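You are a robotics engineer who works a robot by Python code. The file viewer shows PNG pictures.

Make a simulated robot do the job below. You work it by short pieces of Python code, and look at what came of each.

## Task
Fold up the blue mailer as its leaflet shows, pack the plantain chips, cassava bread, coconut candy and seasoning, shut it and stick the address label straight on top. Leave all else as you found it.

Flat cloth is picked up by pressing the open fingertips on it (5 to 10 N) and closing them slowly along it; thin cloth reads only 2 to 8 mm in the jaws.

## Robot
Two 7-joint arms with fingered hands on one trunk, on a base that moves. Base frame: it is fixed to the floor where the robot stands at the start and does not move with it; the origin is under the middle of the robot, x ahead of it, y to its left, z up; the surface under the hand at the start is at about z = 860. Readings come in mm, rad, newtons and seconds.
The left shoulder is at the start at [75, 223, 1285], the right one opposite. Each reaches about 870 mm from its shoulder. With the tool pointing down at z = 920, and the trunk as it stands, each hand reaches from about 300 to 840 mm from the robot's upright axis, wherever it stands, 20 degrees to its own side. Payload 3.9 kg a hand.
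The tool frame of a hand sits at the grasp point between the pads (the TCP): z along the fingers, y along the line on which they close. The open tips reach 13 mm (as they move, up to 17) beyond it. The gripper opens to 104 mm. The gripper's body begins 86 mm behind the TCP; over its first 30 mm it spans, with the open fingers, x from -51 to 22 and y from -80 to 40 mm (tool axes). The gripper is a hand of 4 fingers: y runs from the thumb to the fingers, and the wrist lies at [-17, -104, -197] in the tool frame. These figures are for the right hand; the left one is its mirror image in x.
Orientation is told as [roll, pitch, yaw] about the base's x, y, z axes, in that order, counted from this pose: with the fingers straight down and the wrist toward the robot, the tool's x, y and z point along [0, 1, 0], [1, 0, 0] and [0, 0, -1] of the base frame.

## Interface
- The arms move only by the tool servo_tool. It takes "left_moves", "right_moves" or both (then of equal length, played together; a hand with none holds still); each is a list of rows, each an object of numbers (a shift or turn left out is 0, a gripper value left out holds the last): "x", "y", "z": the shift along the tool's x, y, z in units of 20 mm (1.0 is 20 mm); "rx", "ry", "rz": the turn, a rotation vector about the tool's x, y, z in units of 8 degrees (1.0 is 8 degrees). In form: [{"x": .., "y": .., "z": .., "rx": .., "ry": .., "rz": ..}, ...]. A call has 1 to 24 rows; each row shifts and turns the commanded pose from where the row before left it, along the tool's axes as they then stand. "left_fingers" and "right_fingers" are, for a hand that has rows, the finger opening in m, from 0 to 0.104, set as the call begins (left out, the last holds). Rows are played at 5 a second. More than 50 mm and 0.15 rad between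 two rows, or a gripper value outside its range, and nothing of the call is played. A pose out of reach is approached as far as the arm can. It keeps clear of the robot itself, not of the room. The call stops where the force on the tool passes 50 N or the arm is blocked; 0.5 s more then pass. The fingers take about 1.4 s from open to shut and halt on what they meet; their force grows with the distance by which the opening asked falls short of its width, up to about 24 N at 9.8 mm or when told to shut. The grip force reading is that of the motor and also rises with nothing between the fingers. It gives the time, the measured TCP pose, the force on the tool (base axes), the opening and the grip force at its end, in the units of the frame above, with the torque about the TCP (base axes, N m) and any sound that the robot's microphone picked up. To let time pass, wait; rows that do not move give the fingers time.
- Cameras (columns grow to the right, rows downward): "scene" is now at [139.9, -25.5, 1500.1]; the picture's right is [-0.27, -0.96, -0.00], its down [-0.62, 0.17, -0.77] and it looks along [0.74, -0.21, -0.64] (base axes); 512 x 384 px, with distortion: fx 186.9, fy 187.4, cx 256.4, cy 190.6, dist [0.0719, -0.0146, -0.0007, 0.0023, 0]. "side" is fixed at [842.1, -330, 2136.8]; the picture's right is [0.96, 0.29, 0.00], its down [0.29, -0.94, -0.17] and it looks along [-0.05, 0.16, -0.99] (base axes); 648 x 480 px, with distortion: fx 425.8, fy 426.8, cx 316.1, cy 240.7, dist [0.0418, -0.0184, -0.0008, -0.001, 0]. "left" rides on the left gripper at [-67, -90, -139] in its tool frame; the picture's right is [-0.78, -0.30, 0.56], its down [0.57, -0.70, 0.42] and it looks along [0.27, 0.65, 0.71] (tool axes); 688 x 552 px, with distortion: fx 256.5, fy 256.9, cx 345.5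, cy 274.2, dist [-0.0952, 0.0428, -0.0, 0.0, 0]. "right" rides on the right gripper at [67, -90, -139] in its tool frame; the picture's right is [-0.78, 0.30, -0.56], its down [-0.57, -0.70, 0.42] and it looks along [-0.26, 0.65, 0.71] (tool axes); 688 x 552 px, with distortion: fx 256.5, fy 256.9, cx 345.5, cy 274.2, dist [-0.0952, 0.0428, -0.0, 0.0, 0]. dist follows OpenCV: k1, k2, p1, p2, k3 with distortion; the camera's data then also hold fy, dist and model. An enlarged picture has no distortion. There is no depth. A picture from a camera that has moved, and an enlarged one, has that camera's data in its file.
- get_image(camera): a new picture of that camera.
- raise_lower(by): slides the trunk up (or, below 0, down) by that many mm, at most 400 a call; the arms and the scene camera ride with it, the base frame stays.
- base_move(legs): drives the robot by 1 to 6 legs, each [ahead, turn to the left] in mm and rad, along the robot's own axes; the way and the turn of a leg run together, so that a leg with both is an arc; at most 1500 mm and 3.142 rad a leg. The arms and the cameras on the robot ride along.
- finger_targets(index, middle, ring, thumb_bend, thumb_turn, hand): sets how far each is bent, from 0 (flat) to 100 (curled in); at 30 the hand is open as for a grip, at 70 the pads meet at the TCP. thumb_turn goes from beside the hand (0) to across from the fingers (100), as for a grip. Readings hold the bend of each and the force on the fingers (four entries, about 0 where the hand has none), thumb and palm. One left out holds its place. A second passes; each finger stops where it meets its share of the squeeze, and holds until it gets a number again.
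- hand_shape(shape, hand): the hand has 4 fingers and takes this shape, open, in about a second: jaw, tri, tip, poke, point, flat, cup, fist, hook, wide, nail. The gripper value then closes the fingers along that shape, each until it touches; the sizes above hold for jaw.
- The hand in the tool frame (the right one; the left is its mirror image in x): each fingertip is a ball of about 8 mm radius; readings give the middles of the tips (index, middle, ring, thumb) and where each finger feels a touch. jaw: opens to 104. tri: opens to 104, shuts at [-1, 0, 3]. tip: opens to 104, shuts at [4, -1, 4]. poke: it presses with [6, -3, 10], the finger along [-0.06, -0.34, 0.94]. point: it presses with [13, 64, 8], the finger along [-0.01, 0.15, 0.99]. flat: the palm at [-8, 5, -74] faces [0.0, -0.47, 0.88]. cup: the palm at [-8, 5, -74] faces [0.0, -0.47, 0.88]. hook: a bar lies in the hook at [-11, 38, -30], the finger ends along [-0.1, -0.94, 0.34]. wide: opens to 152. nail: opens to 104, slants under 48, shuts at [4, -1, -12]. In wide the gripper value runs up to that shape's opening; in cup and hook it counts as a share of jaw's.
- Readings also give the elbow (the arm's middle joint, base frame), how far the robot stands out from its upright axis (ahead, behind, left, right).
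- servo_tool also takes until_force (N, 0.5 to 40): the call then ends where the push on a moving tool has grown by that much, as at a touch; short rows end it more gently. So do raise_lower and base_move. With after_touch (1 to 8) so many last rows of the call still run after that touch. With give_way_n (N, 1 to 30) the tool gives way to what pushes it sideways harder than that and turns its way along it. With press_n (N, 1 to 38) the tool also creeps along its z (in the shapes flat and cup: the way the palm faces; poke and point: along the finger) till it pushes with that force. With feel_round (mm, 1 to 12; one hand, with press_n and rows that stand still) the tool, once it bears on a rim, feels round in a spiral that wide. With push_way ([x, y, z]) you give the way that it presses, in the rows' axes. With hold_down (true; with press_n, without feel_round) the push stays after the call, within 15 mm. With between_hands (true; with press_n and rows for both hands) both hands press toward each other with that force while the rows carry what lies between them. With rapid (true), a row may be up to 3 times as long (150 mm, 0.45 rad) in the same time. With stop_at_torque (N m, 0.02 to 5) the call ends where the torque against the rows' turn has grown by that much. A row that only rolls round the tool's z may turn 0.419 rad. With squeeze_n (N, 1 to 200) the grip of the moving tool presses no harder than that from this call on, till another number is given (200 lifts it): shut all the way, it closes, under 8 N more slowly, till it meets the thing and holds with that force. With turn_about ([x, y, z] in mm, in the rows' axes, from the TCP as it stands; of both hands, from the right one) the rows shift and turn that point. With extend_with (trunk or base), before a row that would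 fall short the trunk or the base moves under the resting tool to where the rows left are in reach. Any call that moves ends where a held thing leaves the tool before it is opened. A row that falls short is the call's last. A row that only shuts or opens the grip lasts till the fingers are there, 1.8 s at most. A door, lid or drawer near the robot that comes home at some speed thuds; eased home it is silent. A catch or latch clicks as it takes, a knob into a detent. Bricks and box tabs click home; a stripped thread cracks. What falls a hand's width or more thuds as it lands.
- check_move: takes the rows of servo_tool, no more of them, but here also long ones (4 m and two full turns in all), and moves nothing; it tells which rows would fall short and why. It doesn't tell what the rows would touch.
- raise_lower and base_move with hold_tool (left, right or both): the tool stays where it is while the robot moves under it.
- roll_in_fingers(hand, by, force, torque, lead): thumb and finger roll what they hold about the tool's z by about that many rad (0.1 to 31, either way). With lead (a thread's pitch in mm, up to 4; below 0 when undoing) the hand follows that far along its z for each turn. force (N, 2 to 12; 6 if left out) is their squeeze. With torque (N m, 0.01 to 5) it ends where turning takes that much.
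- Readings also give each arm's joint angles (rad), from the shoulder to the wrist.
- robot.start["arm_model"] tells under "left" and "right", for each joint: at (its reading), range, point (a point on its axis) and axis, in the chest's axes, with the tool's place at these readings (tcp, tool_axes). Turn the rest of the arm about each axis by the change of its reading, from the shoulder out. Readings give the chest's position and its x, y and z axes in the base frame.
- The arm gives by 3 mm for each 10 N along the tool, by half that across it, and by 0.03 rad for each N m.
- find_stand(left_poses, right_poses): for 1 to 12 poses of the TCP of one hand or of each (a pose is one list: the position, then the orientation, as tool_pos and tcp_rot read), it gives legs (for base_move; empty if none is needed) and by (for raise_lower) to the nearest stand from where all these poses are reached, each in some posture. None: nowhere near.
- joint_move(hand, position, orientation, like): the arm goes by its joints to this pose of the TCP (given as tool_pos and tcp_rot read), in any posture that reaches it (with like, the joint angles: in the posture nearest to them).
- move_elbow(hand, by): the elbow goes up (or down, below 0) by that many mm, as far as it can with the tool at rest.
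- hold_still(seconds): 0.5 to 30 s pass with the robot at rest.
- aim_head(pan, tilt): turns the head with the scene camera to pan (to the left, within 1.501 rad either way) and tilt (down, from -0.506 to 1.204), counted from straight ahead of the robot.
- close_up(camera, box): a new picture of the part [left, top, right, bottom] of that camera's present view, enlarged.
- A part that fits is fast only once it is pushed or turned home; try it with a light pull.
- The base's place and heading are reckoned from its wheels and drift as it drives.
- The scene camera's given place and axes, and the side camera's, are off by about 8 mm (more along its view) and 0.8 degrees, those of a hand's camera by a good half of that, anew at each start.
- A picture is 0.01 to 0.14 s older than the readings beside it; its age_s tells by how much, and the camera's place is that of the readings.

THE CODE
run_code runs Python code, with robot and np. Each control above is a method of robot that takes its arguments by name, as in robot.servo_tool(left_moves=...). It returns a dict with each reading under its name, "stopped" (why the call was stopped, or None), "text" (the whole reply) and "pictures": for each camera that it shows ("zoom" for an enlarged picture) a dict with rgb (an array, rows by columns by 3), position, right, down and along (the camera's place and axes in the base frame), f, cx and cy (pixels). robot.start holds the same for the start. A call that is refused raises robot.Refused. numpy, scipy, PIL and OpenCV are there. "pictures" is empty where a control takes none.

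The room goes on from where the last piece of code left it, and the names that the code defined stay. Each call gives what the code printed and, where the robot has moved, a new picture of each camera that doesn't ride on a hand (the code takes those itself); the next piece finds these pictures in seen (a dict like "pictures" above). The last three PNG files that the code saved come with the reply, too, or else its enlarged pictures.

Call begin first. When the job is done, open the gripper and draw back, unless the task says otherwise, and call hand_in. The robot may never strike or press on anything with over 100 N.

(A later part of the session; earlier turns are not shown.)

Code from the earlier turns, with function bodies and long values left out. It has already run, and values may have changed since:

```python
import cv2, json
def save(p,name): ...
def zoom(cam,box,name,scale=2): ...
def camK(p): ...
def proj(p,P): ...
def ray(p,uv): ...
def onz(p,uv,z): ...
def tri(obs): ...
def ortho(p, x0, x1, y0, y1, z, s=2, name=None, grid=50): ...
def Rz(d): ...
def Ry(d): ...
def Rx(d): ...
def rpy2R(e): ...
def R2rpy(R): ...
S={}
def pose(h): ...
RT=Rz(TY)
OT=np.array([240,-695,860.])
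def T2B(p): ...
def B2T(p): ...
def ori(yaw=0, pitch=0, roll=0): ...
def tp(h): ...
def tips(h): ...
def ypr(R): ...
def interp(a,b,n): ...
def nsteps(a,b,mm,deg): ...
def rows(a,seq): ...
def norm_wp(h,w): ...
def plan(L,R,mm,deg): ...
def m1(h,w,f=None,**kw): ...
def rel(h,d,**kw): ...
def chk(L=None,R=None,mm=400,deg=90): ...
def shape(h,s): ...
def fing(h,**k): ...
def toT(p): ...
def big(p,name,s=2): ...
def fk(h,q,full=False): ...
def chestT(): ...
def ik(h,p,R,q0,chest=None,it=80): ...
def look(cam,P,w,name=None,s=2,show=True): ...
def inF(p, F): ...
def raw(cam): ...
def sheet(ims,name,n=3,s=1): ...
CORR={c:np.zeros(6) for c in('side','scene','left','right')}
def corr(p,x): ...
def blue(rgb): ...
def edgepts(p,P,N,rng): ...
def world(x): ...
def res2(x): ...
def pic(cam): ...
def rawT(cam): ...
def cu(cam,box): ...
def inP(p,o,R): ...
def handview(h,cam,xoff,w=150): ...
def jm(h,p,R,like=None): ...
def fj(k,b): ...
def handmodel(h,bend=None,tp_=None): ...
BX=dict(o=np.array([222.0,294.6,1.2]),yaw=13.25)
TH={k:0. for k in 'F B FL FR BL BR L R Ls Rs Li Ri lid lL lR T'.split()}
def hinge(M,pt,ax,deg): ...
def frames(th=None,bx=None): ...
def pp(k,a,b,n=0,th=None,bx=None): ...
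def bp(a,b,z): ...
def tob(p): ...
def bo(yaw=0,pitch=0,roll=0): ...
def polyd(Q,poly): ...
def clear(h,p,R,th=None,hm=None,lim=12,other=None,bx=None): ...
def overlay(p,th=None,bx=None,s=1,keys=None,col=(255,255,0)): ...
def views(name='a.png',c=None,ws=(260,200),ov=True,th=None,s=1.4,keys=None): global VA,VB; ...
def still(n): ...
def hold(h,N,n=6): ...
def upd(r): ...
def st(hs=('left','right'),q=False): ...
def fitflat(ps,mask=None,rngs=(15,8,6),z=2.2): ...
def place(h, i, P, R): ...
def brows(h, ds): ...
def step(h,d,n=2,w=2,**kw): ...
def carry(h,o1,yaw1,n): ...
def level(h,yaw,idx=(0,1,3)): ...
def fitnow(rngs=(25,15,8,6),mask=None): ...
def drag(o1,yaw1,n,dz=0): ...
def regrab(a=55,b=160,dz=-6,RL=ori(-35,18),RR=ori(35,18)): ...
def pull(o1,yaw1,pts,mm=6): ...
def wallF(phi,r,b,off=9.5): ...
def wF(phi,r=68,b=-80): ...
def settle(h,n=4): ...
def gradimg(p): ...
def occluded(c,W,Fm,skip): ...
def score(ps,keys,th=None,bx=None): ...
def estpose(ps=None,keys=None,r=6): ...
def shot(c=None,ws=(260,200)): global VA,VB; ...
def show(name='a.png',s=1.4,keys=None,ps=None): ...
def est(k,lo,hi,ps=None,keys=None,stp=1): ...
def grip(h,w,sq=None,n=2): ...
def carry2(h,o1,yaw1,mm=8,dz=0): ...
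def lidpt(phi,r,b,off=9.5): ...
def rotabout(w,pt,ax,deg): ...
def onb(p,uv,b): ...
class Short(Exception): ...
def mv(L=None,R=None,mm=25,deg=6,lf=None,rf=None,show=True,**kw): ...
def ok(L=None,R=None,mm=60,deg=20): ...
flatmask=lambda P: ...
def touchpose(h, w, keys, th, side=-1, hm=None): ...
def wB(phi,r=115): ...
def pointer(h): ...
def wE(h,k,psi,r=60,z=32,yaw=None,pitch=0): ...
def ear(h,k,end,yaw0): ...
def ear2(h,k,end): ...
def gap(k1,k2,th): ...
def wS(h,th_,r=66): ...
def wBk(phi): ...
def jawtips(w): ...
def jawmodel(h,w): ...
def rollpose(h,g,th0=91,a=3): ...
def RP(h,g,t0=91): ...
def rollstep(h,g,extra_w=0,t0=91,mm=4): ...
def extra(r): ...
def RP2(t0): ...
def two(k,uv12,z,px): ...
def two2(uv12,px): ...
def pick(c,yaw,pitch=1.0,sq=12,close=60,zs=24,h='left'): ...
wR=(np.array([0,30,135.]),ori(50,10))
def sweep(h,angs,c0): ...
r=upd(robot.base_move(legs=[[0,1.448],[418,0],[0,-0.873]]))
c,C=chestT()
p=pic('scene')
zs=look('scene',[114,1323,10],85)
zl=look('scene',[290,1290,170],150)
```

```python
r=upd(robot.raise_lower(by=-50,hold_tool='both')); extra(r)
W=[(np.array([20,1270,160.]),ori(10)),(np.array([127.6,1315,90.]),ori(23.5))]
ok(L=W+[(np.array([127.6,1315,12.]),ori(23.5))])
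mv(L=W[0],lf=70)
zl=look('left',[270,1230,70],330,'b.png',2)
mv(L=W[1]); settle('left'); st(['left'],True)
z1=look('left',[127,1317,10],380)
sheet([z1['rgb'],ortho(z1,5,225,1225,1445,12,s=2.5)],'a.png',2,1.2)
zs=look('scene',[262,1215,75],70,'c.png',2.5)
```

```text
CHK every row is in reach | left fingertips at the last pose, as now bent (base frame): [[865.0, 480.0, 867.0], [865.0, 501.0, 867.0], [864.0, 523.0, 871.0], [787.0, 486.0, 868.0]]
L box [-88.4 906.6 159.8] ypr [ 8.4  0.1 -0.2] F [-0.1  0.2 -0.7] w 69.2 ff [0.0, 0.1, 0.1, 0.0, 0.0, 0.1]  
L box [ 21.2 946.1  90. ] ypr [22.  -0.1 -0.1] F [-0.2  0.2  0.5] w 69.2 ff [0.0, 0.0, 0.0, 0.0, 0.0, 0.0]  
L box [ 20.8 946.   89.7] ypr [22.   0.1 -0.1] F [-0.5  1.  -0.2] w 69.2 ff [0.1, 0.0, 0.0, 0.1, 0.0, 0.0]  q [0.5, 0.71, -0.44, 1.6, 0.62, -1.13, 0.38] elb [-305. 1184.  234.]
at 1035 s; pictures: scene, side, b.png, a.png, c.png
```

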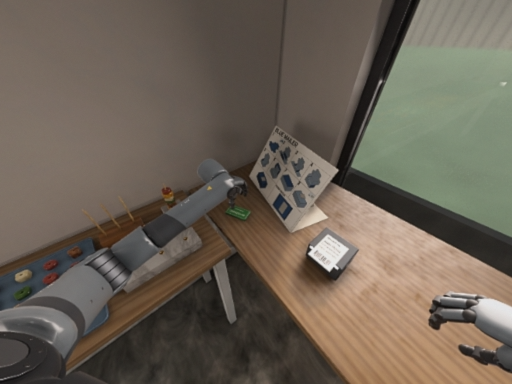

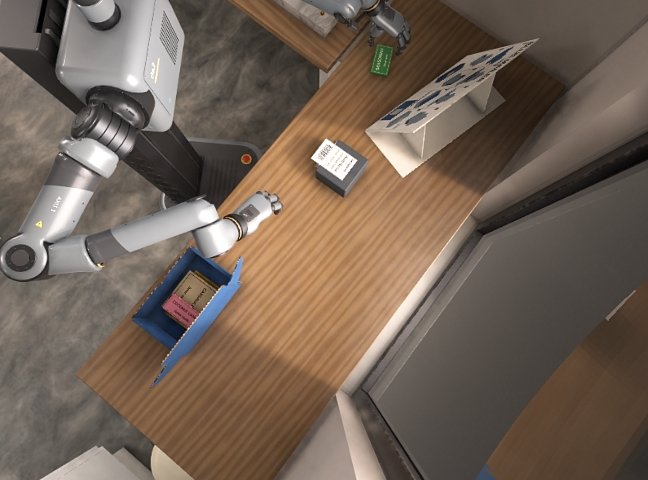

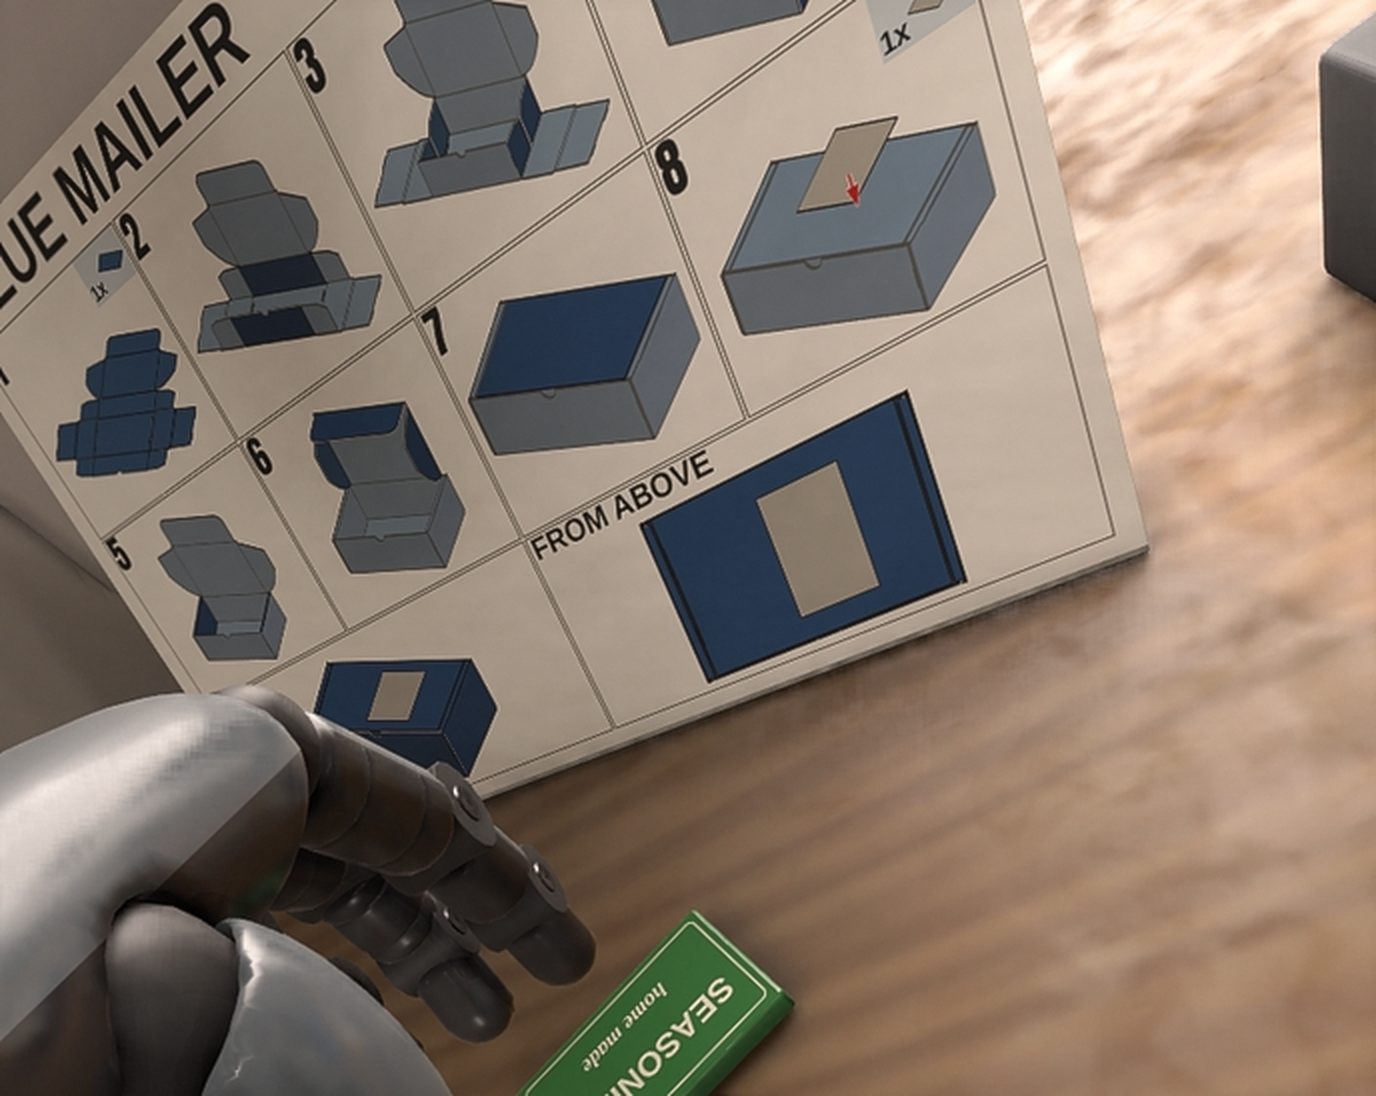

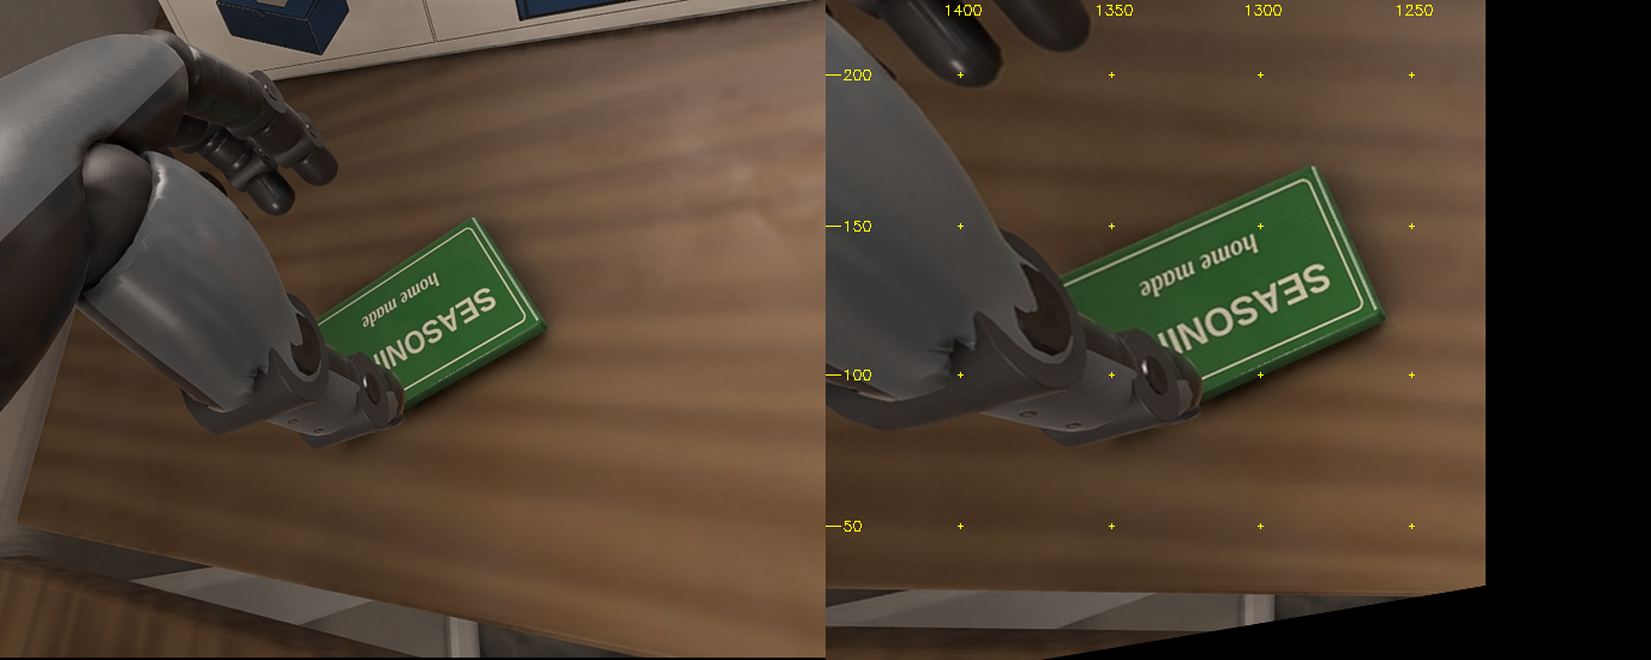

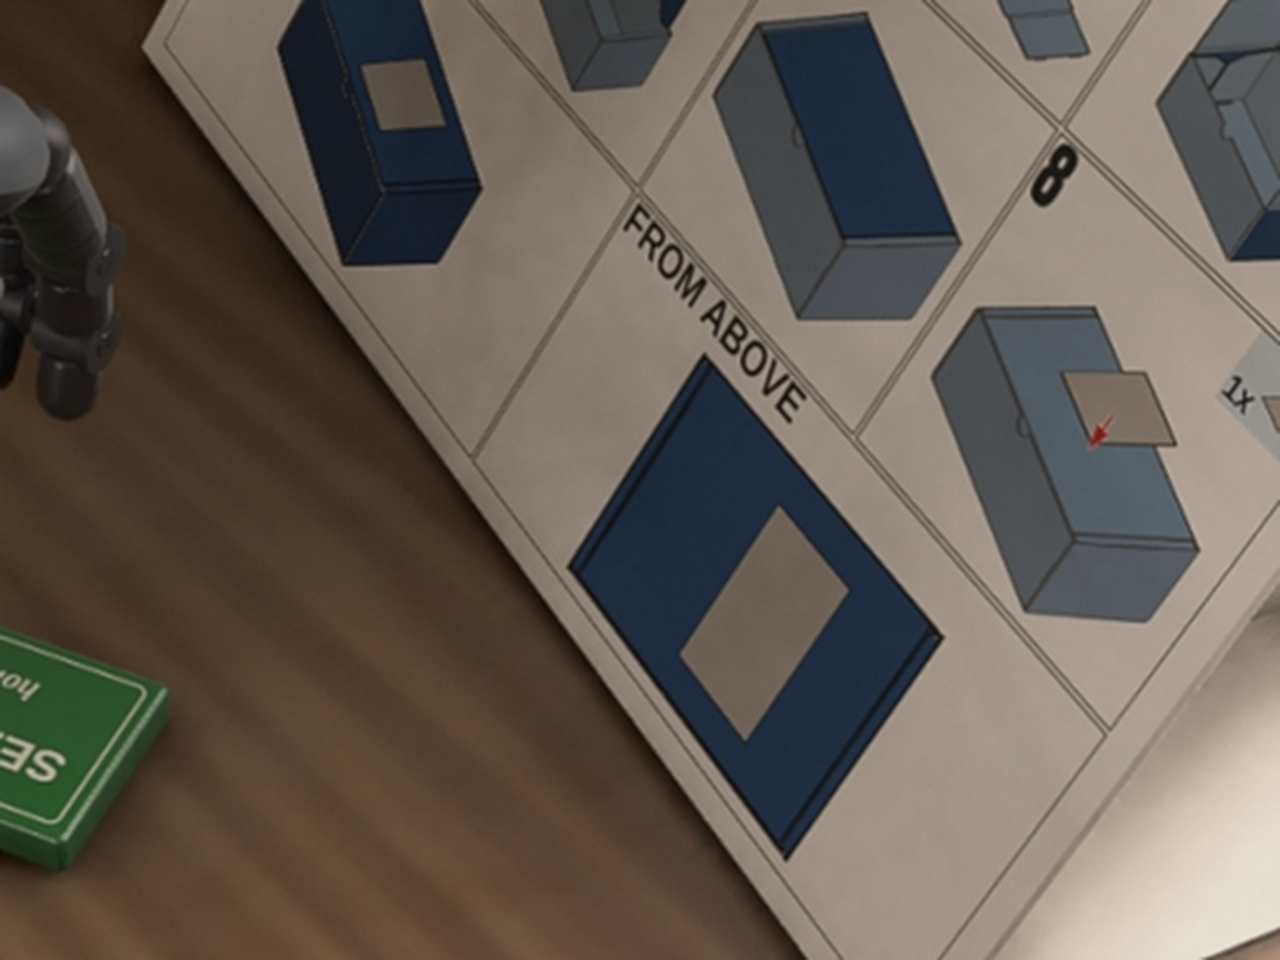

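```python
dst=np.float32([[83,127],[83,-127],[-83,-127],[-83,127]])
for B_,L_ in (([(641,523),(908,390),(967,582),(709,683)],[(757,497),(836,462),(880,586),(802,617)]),([(704,354),(944,637),(786,860),(568,567)],[(779,505),(850,590),(746,743),(679,654)])):
    H=cv2.getPerspectiveTransform(np.float32(B_),dst); q=cv2.perspectiveTransform(np.float32([L_]),H)[0]; print(q.round(1).tolist(),q.mean(0))
pick((125.6,1316.4),23.6,pitch=1.2,sq=10,close=20,zs=29)
```

```text
[[58.70000076293945, 17.5], [56.400001525878906, -55.900001525878906], [-57.400001525878906, -57.20000076293945], [-56.70000076293945, 17.700000762939453]] [  0.2 -19.5]
[[57.0, 17.0], [57.20000076293945, -58.099998474121094], [-57.5, -58.70000076293945], [-57.20000076293945, 17.5]] [ -0.1 -20.6]
  >> stopped in row 11 (left hand): touch
L box [ 19.5 947.8  12.6] ypr [22.1  0.9  0.1] F [-0.2 -0.2 -0.4] w 69.4 ff [0.0, 0.1, 0.0, 0.0, 0.2, 0.0]  
[[170.7, 1322.1, 9.7], [161.3, 1341.3, 9.8], [153.3, 1361.9, 13.1], [87.1, 1297.3, 9.4]]
L box [ 19.5 947.4  13.1] ypr [21.9  1.   0.1] F [-1.5 -0.8  4.5] w 49.6 ff [4.8, 2.8, 1.3, 0.0, 12.0, 0.1] touch [[-9.6, 25.6, 3.6], [10.6, 26.2, 3.5], [32.4, 25.1, 1.5], [0.2, -32.4, 5.2]] 
[[160.5, 1317.3, 9.5], [153.5, 1336.9, 9.4], [143.8, 1355.9, 13.8], [94.3, 1299.9, 9.6]]
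L box [ 20.4 947.5  35.7] ypr [21.8  1.1  0.1] F [-0.8  0.7 -0.7] w 49.5 ff [5.0, 3.4, 1.0, 0.0, 9.5, 0.0] touch [[-9.3, 25.6, 4.3], [11.6, 26.8, 4.0], [32.0, 26.0, 2.9], [0.1, -30.4, 2.4]] 
[0.08, 0.04, -0.19]
L box [ 20.8 947.2  35.6] ypr [21.8  1.1  0.1] F [ 1.4 -0.7 -1.1] w 49.5 ff [4.9, 3.5, 1.0, 0.0, 9.6, 0.1] touch [[-10.0, 25.4, 4.2], [10.8, 26.3, 4.1], [32.0, 26.1, 3.6], [0.0, -30.1, 3.0]]
at 1046 s; pictures: scene, side, a.png
```

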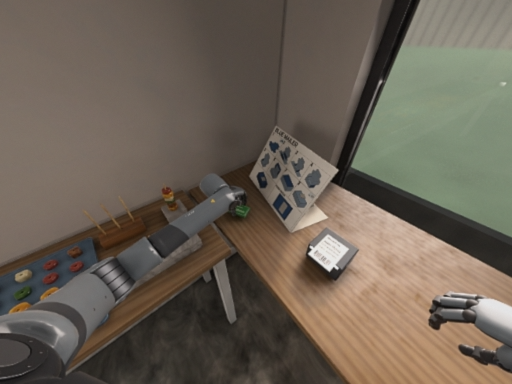

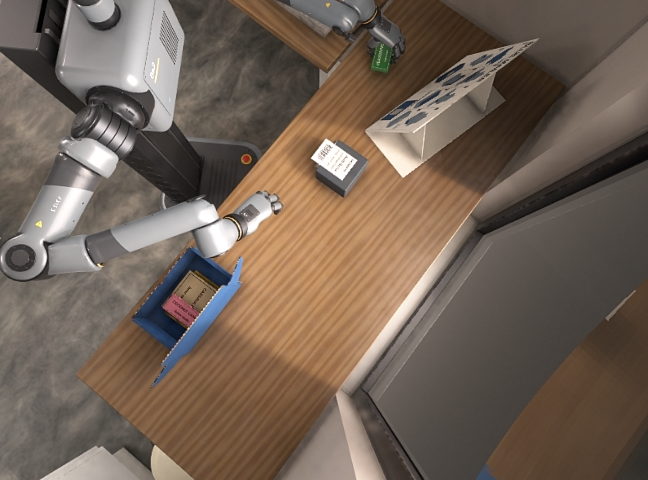

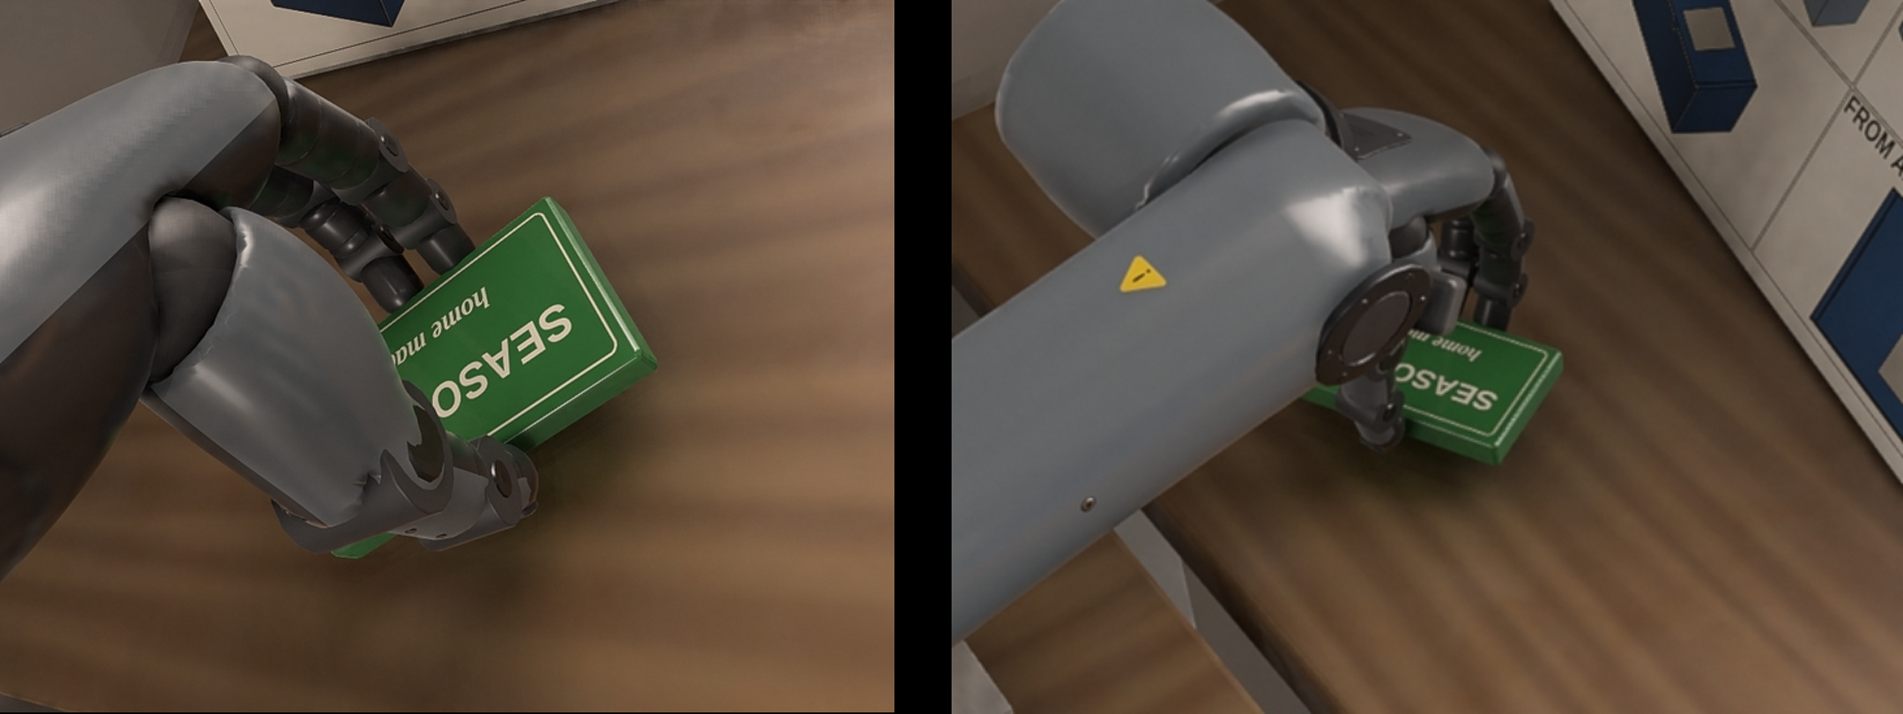

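```python
mv(L=[(np.array([120,1310,110.]),ori(23,1)),(np.array([-50,1220,160.]),ori(-5,1))],mm=20)
r=upd(robot.raise_lower(by=30)); extra(r)
c,C=chestT(); hd=np.degrees(np.arctan2(C[1,0],C[0,0])); tgt=np.array([-345,366]); d=c[:2]-tgt; h1=np.degrees(np.arctan2(d[1],d[0])); print(hd,h1,np.linalg.norm(d))
r=upd(robot.base_move(legs=[[0,float(np.radians(h1-hd))],[-float(np.linalg.norm(d)),0],[0,float(np.radians(-h1))]])); extra(r); c,C=chestT(); print(c,np.degrees(np.arctan2(C[1,0],C[0,0])))
upd(robot.aim_head(pan=0.0,tilt=0.8))
RT0=RT.copy(); OT0=np.array(OT,float).copy()
def toT(p,cam=None):
    R_,O_=(RT0,OT0) if cam=='side' else (RT,OT)
    q=dict(p); q['position']=(np.asarray(p['position'],float)-O_)@R_
    for k in('right','down','along'): q[k]=np.array(p[k])@R_
    return q
def rawT(cam): return toT(raw(cam),cam)
def pic(cam): return corr(rawT(cam),CORR[cam])
def cu(cam,box):
    p0=rawT(cam); p1=corr(p0,CORR[cam]); z=toT(robot.close_up(camera=cam,box=[float(b) for b in box])['pictures']['zoom'],cam)
    A=np.array([p0[k] for k in('right','down','along')]);B=np.array([p1[k] for k in('right','down','along')])
    z['position']=p1['position']
    for k in('right','down','along'): z[k]=(A@z[k])@B
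    return z
shot(bp(20,0,90)); show(); st()
```

```text
L box [-162.   858.   159.8] ypr [-6.5  1.1  0.1] F [-0.  -0.2 -0.7] w 49.5 ff [5.0, 3.6, 0.8, 0.0, 9.6, 0.1] touch [[-9.9, 25.6, 4.2], [11.3, 26.1, 4.2], [31.8, 25.8, 3.1], [0.2, -29.8, 3.2]] 
32.44254721120802 82.02663733158691 371.9686641808651
[-350.5  370.9  448. ] 1.0440369783984256
L box [-13.1 293.8 188.4] ypr [-37.8   1.    0.1] F [ 0.9 -0.  -1.2] w 49.5 ff [5.6, 3.6, 0.7, 0.0, 9.8, 0.1] touch [[-10.1, 27.6, 3.2], [10.7, 26.6, 4.2], [32.0, 26.3, 4.0], [-0.2, -29.5, 3.5]] 
R box [-122.9 -282.3  204.3] ypr [49.4  9.9  0.3] F [ 0.8 -0.2  0.2] w 30.6 ff [0.1, 0.0, 0.0, 0.0, 0.0, 0.0]
at 1060 s; pictures: scene, side, a.png
```

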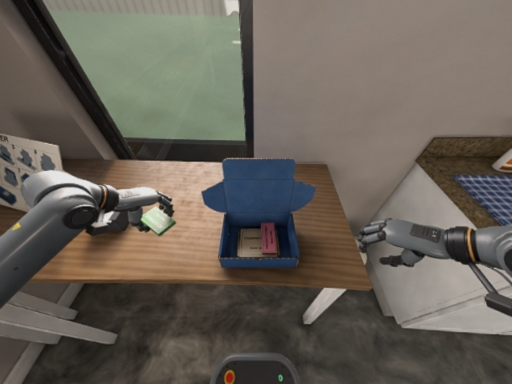

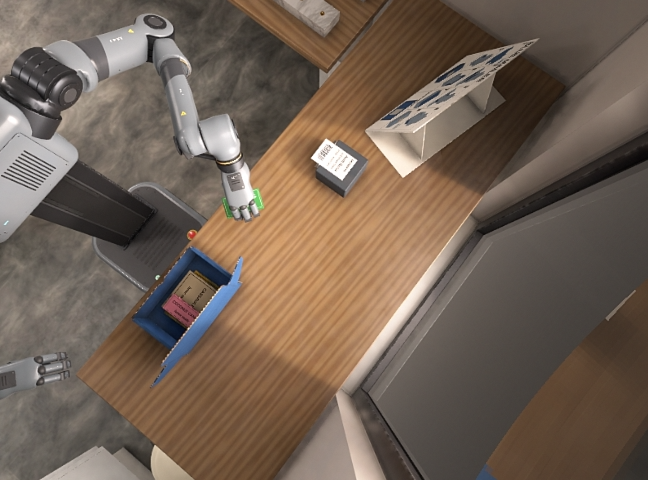

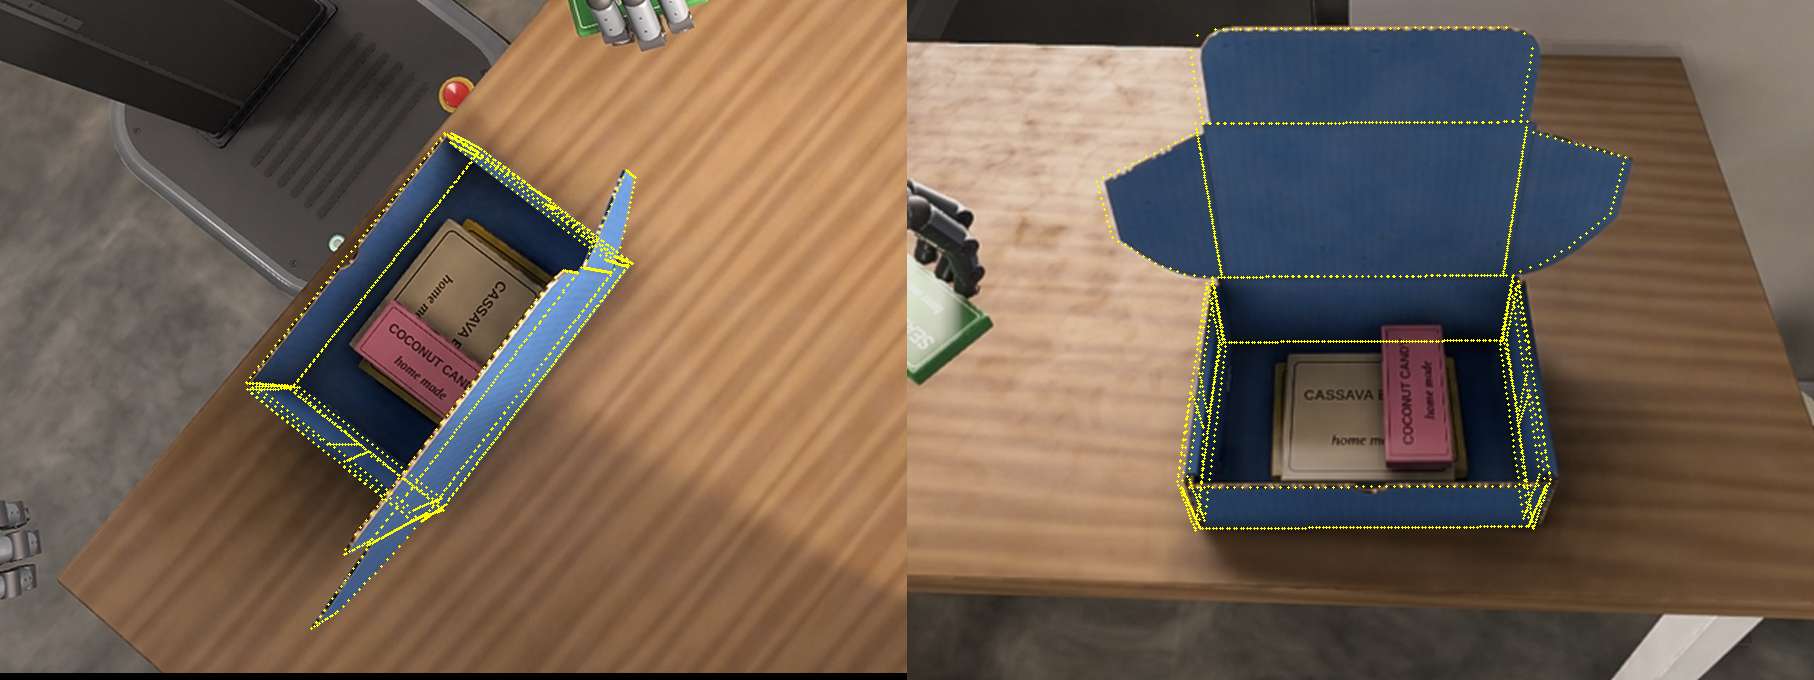

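```python
import copy
def register(keys=None):
    global RT,OT
    b0=copy.deepcopy(BX); estpose([VA],keys=keys,r=3); bs=copy.deepcopy(BX); estpose([VB],keys=keys,r=8); bo_=copy.deepcopy(BX)
    # true T point X = bs.o + Rz(bs.yaw-bo.yaw)(Xodo-bo.o)
    Q=Rz(bo_['yaw']-bs['yaw']); t=bo_['o']-Q@bs['o']; t[2]=0   # Xodo = Q X + t
    OT=OT+RT@t; RT=RT@Q
    BX['o']=bs['o']; BX['yaw']=bs['yaw']; print('shift',(bo_['o']-bs['o']).round(1),round(bo_['yaw']-bs['yaw'],2))
register()
shot(bp(20,0,90)); show()
pa=pic('side'); pb=pic('scene')
za=look('side',[50,80,0],110); zb=look('scene',[50,80,0],100)
zc=look('side',[220,950,74],110); zd=look('scene',[220,950,74],100)
sheet([ortho(za,-30,130,-30,190,0,s=2),ortho(zb,-30,130,-30,190,0,s=2),ortho(zc,130,290,840,1060,74,s=2),ortho(zd,130,290,840,1060,74,s=2)],'b.png',2,1.5)
```

```text
pose [132.3, 367.08, 1.21] 0.47
pose [133.9, 362.68, 1.33] 0.507
shift [ 1.6 -4.4  0. ] 0.12
at 1060 s; pictures: a.png, b.png
```

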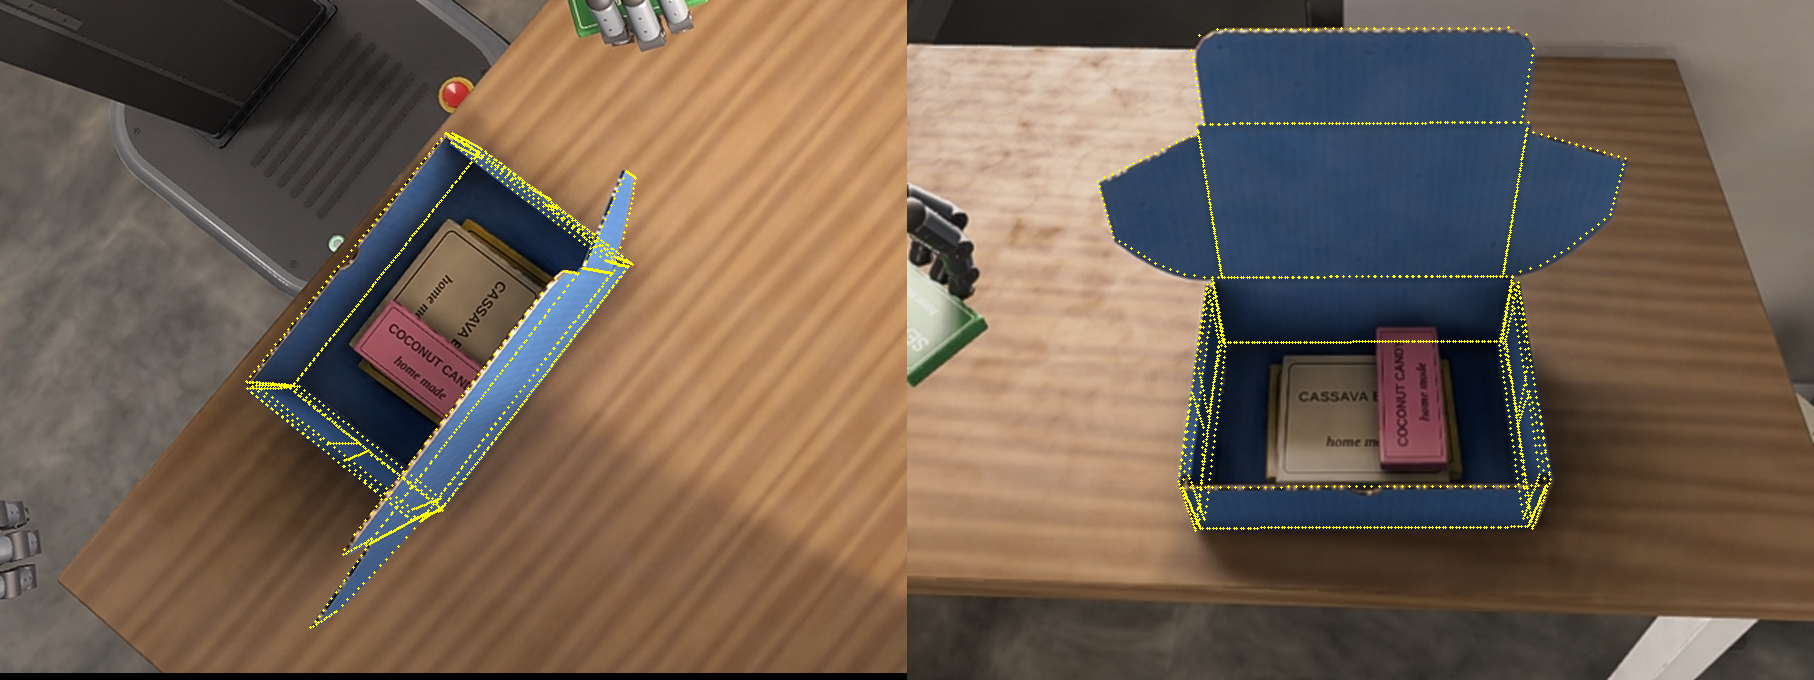

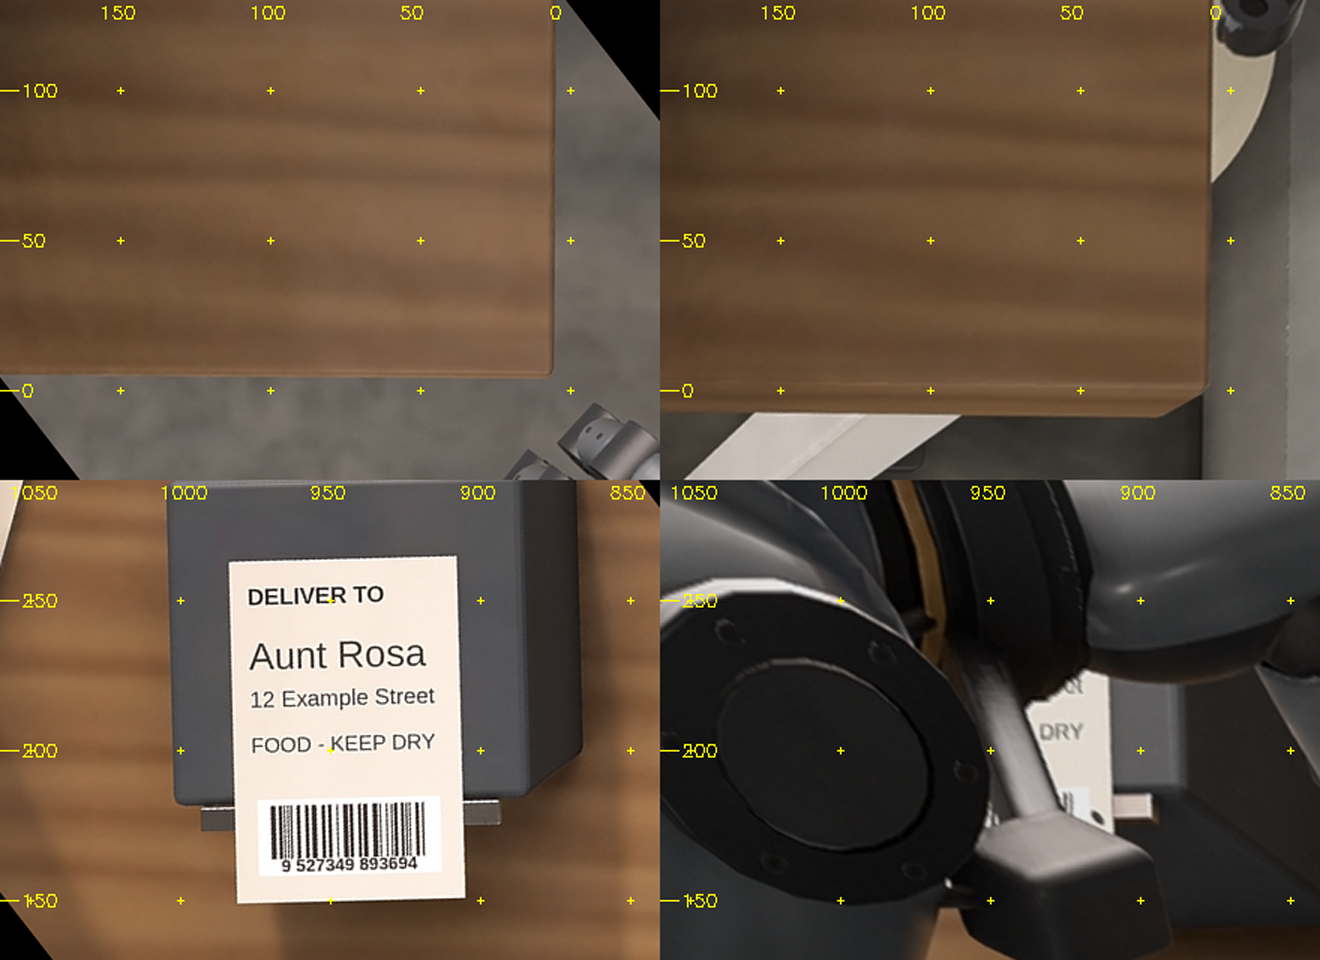

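```python
W=[(bp(-20,280,140),bo(-60,1)),(bp(-20,130,130),bo(-85,1)),(bp(-12,43,125),bo(-90,1)),(bp(2,43,115),bo(-90,1))]
ok(L=W+[(bp(2,43,38),bo(-90,1))])
for w in W+[(bp(2,43,z),bo(-90,1)) for z in (80,38)]: print(tob(w[0]).round(),clear('left',*w,lim=20))
mv(L=W,mm=18)
mv(L=(bp(3,43,54),bo(-90,1)),mm=10)
rel('left',[0,0,-22],mm=2,until_force=2.5)
grip('left',64)
mv(L=[(tp('left')[0]+[0,0,25],bo(-90)),(bp(0,43,125),bo(-90)),(bp(-25,60,140),bo(-90)),(bp(-25,130,150),bo(-80)),(bp(-40,280,170),bo(-50))],mm=18)
shot(bp(20,0,90)); estpose(r=3); 
sheet([cv2.resize(VA['rgb'],None,fx=1.4,fy=1.4),cv2.resize(VB['rgb'],None,fx=1.75,fy=1.75)],'a.png',2)
```

```text
CHK every row is in reach | left fingertips at the last pose, as now bent (base frame): [[491.0, -391.0, 896.0], [510.0, -398.0, 896.0], [530.0, -405.0, 899.0], [522.0, -331.0, 896.0]]
[-20. 280. 140.] 
[-20. 130. 130.] 
[-12.  43. 125.] 
[  2.  43. 115.] 
[ 2. 43. 80.] 
[ 2. 43. 38.] Ls:th1 17, Li:th1 17, lL:wrist 18
L box [  3.5  42.4 117.2] ypr [-89.9   1.1  -0.1] F [ 0.8 -0.4 -0.7] w 49.7 ff [5.8, 3.5, 0.4, 0.1, 9.5, 0.1] touch [[-10.1, 27.4, 3.9], [11.5, 27.3, 3.5], [32.5, 25.6, 4.1], [-0.4, -29.2, 2.6]] 
L box [ 1.5 43.5 53.1] ypr [-90.3   1.    0.1] F [-0.1 -0.3 -0.9] w 49.8 ff [4.9, 3.8, 0.8, 0.0, 9.1, 0.0] touch [[-9.6, 26.3, 4.1], [10.8, 27.1, 3.5], [32.1, 26.1, 4.4], [0.2, -29.7, 3.6]] 
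  >> stopped in row 8 (left hand): touch
L box [ 1.4 42.8 43.2] ypr [-90.3   1.    0.2] F [ 0.4 -0.6  2.3] w 49.9 ff [4.7, 4.2, 1.1, 0.0, 9.7, 0.0] touch [[-10.2, 27.7, 3.9], [11.8, 26.8, 4.3], [31.2, 26.1, 1.9], [0.1, -28.5, 2.8]] 
L box [ 2.2 43.9 43.9] ypr [-90.3   1.    0.2] F [0.9 0.2 0.2] w 64.1 ff [0.0, 0.0, 0.0, 0.1, 0.1, 0.0]  
L box [-40.8 280.  168.9] ypr [-49.7  -0.1  -0. ] F [-0.4 -0.7  0.2] w 64.1 ff [0.1, 0.0, 0.0, 0.0, 0.0, 0.1]  
pose [132.3, 367.08, 1.21] 0.488
at 1075 s; pictures: scene, side, a.png
```

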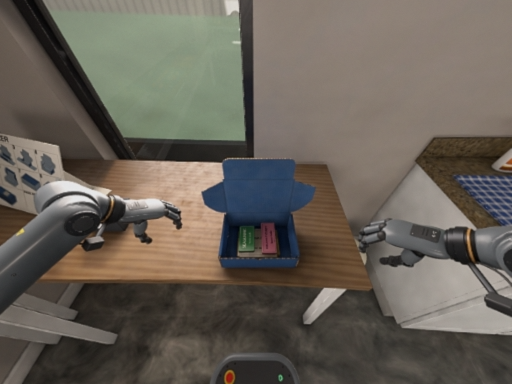

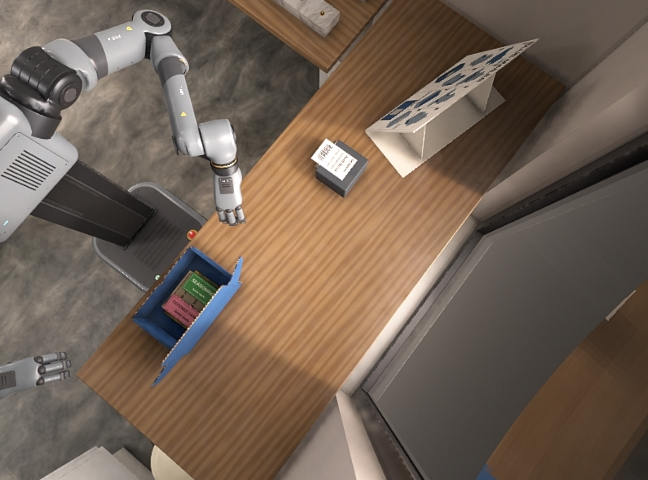

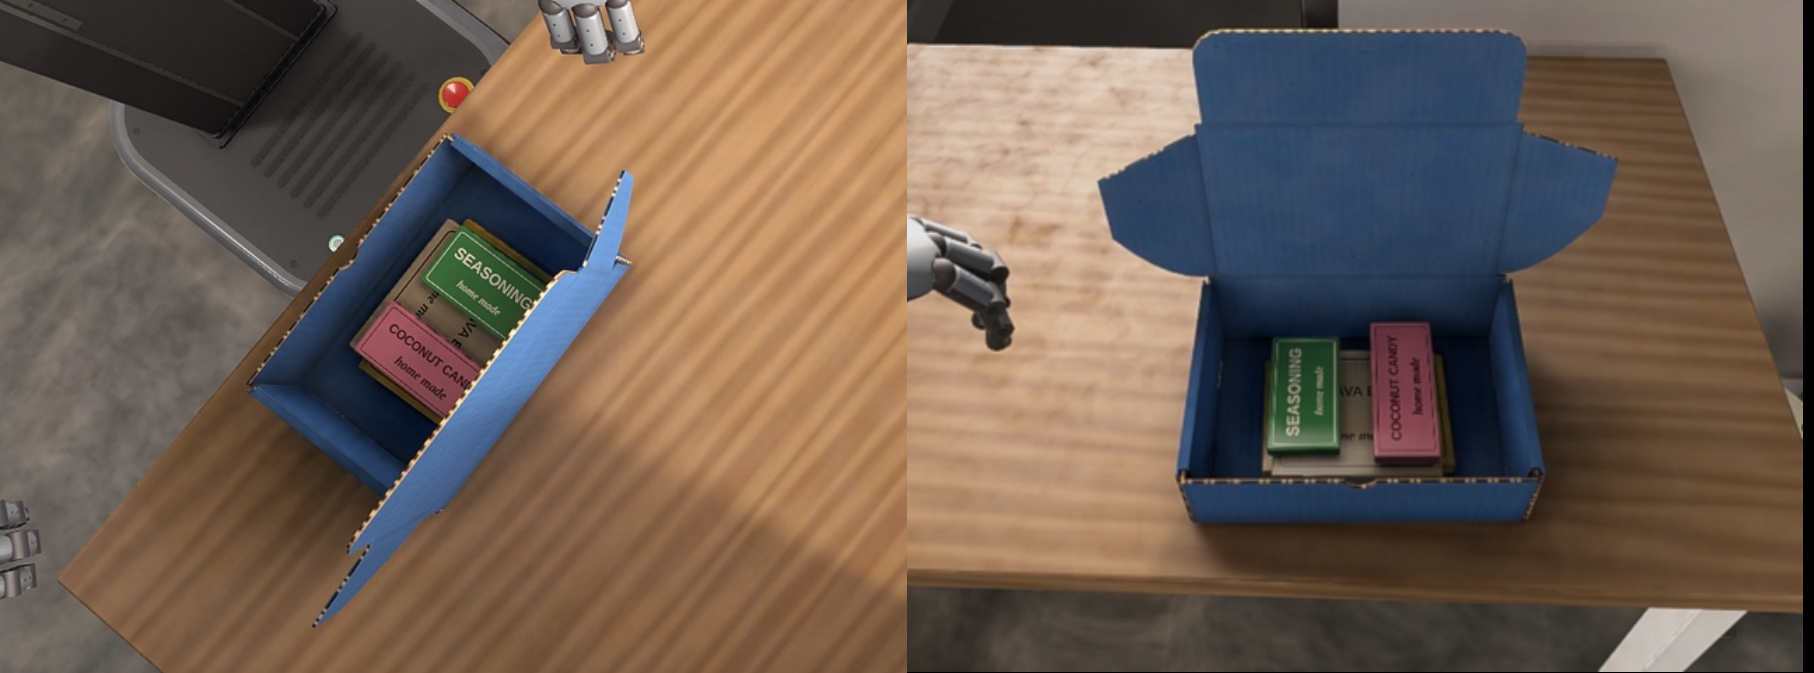

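```python
est('lid',-6,8,stp=0.5); est('T',-8,8); est('lL',5,30); est('lR',-10,10); est('F',82,92,keys=['F'],stp=0.5)
r=upd(robot.servo_tool(left_moves=still(1),right_moves=still(1),squeeze_n=200))
r=upd(robot.raise_lower(by=110,hold_tool='left')); extra(r)
shape('left','flat'); shape('right','flat'); settle('left'); fing('right',index=48,middle=48,ring=48); settle('right')
print(S['left_fingertips'],S['right_fingertips'],S['right_bend']); st(q=True); print(chestT()[0])
def fulc(d=20,g=0.5,b=-12): return place('left',1,pp('lid',324.5-d,b,9.2+g),bo(-20,50))
def push(th,r=62,b=-10,g=0):
    return place('right',1,pp('T',324.5+r,b,-9.4-g,th={'T':th}),bo(0,8+max(th,0)*0.17))
print(tob(fulc()[0]),clear('left',*fulc()))
for th in (0,20,40,60,80,90,100):
    w=push(th); print(th,tob(w[0]).round(),'|',clear('right',*w,th={'T':th},other=fulc(),lim=8),'|',clear('left',*fulc(),th={'T':th}), ik('right',*w,S['right_joint angles'])[0].round(2).tolist())
print(ik('left',*fulc(),S['left_joint angles']))
```

```text
lid [(1.5, 0.445), (4.0, 0.424), (-4.5, 0.314)] med 0.305
T [(-2.0, 0.562)] med 0.402
lL [(19.0, 0.67)] med 0.479
lR [(1.0, 0.525)] med 0.421
F [(88.5, 0.745), (84.5, 0.638)] med 0.619
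[[-16.9, 94.3, -23.7], [11.3, 104.9, -19.7], [38.8, 96.9, -22.8], [-41.5, 55.8, -47.3]] [[10.2, 36.1, 3.4], [-11.3, 35.9, 4.0], [-32.4, 42.5, 2.1], [41.6, 56.0, -45.9]] [48.0, 48.0, 43.0, 35.0, 1.0]
L box [-40.3 279.2 169.7] ypr [-49.8  -0.2  -0. ] F [ 0.4 -0.2  0.2] w 96.1 ff [0.0, 0.0, 0.0, 0.0, 0.1, 0.0]  q [-0.19, 0.94, -0.19, 2.18, 1.09, -1.02, -0.4] elb [-310.  830.  380.]
R box [-124.1 -278.1  315.1] ypr [49.5  9.9  0.3] F [ 0.2 -0.3  0.4] w 47.7 ff [0.0, 0.0, 0.0, 0.0, 0.1, 0.0]  q [-1.0, 1.3, 0.74, 2.51, 1.82, -0.75, -0.59] elb [-398. -115.  551.]
[-351.8  376.8  555.9]
[ 36.5  -4.7 131.1] lid:ring3 -2
0 [ 78.   1. 304.] | T:mid3 0 | lid:ring3 -2 [0.87, 0.7, -1.12, 2.04, 0.31, -1.51, 1.39]
20 [ 57.   1. 302.] | T:mid3 0 | lid:ring3 -2 [0.71, 0.63, -1.06, 2.1, 0.12, -1.56, 1.32]
40 [ 36.   1. 294.] | T:mid3 0 | lid:ring3 -2 [0.47, 0.47, -0.96, 2.12, -0.16, -1.56, 1.15]
60 [ 19.   1. 278.] | T:mid3 0 | lid:ring3 -2 [0.24, 0.33, -0.9, 2.11, -0.42, -1.45, 1.0]
80 [  8.   1. 258.] | T:mid3 0 | lid:ring3 -2 [0.09, 0.28, -0.9, 2.08, -0.59, -1.31, 0.98]
90 [  5.   1. 247.] | T:mid3 0, other:idx3-mid1 21 | lid:ring3 -2, T:mid3 11 [0.04, 0.27, -0.91, 2.06, -0.66, -1.24, 1.0]
100 [  4.   1. 235.] | T:mid3 0, other:idx3-mid1 11 | lid:ring3 -2, T:mid1 6 [-0.0, 0.27, -0.91, 2.03, -0.73, -1.18, 1.04]
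(array([-0.4, -0.2, -0.5,  1.7,  0.2,  0.1, -0.6]), np.float64(4.2180153285630216e-13), np.float64(2.9161894041865876e-14), np.float64(0.2176454385706771))
at 1084 s; pictures: scene, side
```

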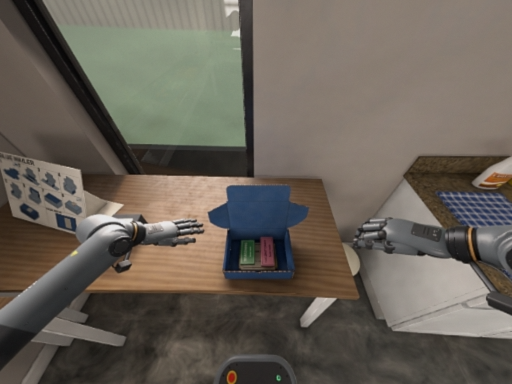

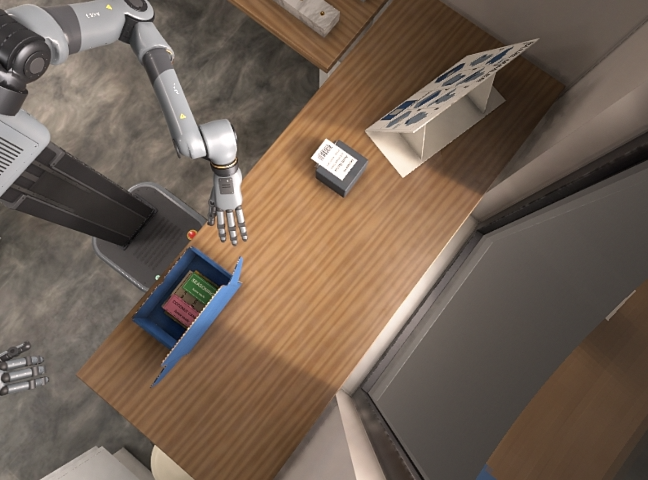

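```python
TH.update(T=-1,lid=1.5,lL=19,lR=0,F=88)
def fulc(d=20,g=0.5,b=-16):
    w=place('left',1,pp('lid',324.5-d,b,9.2),bo(-27,50)); w,i=touchpose('left',w,['lid'],{},side=1); n=frames()['lid'][:3,2]; return (w[0]+n*g,w[1])
def push(th,r=62,b=-8,g=0):
    w=place('right',1,pp('T',324.5+r,b,-9.4,th={'T':th}),bo(2,20+max(th,0)*0.08)); w,i=touchpose('right',w,['T'],{'T':th},side=-1); n=frames({'T':th})['T'][:3,2]; return (w[0]-n*g,w[1])
f=fulc(g=8); p0=push(-1,g=10)
WL=[(bp(-70,200,170),bo(-40,30)),(bp(-50,60,140),bo(-27,50)),(f[0]+[-50,0,0],f[1]),f]
WR=[(bp(-20,-150,370),bo(25,20)),(p0[0]+[-30,0,55],p0[1]),(p0[0]+[0,0,50],p0[1]),p0]
for a,b in zip(WL,WR): print(clear('left',*a,lim=25),'|',clear('right',*b,lim=25,other=a))
ok(L=WL); ok(R=WR+[push(t) for t in (20,40,60,80,100)])
```

```text
| 
 | 
 | 
lid:ring3 8, T:ring3 20 | T:idx2 9
CHK every row is in reach | left fingertips at the last pose, as now bent (base frame): [[533.0, -455.0, 1080.0], [560.0, -443.0, 1085.0], [575.0, -418.0, 1080.0], [486.0, -441.0, 1065.0]]
CHK right hand would fall short: row 1, 2, 3, 4, 5, 6, 7 (row 1: joint 1, 4 at its end (1 is at the shoulder); short by 45.0 mm and 0.122 rad; another posture of the arm reaches the last pose; with extend_with the robot looks for a place from which the rows are in reach) | right fingertips at the last pose, as now bent (base frame): [[533.0, -404.0, 1106.0], [527.0, -424.0, 1106.0], [525.0, -446.0, 1111
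at 1084 s; pictures: scene, side
```

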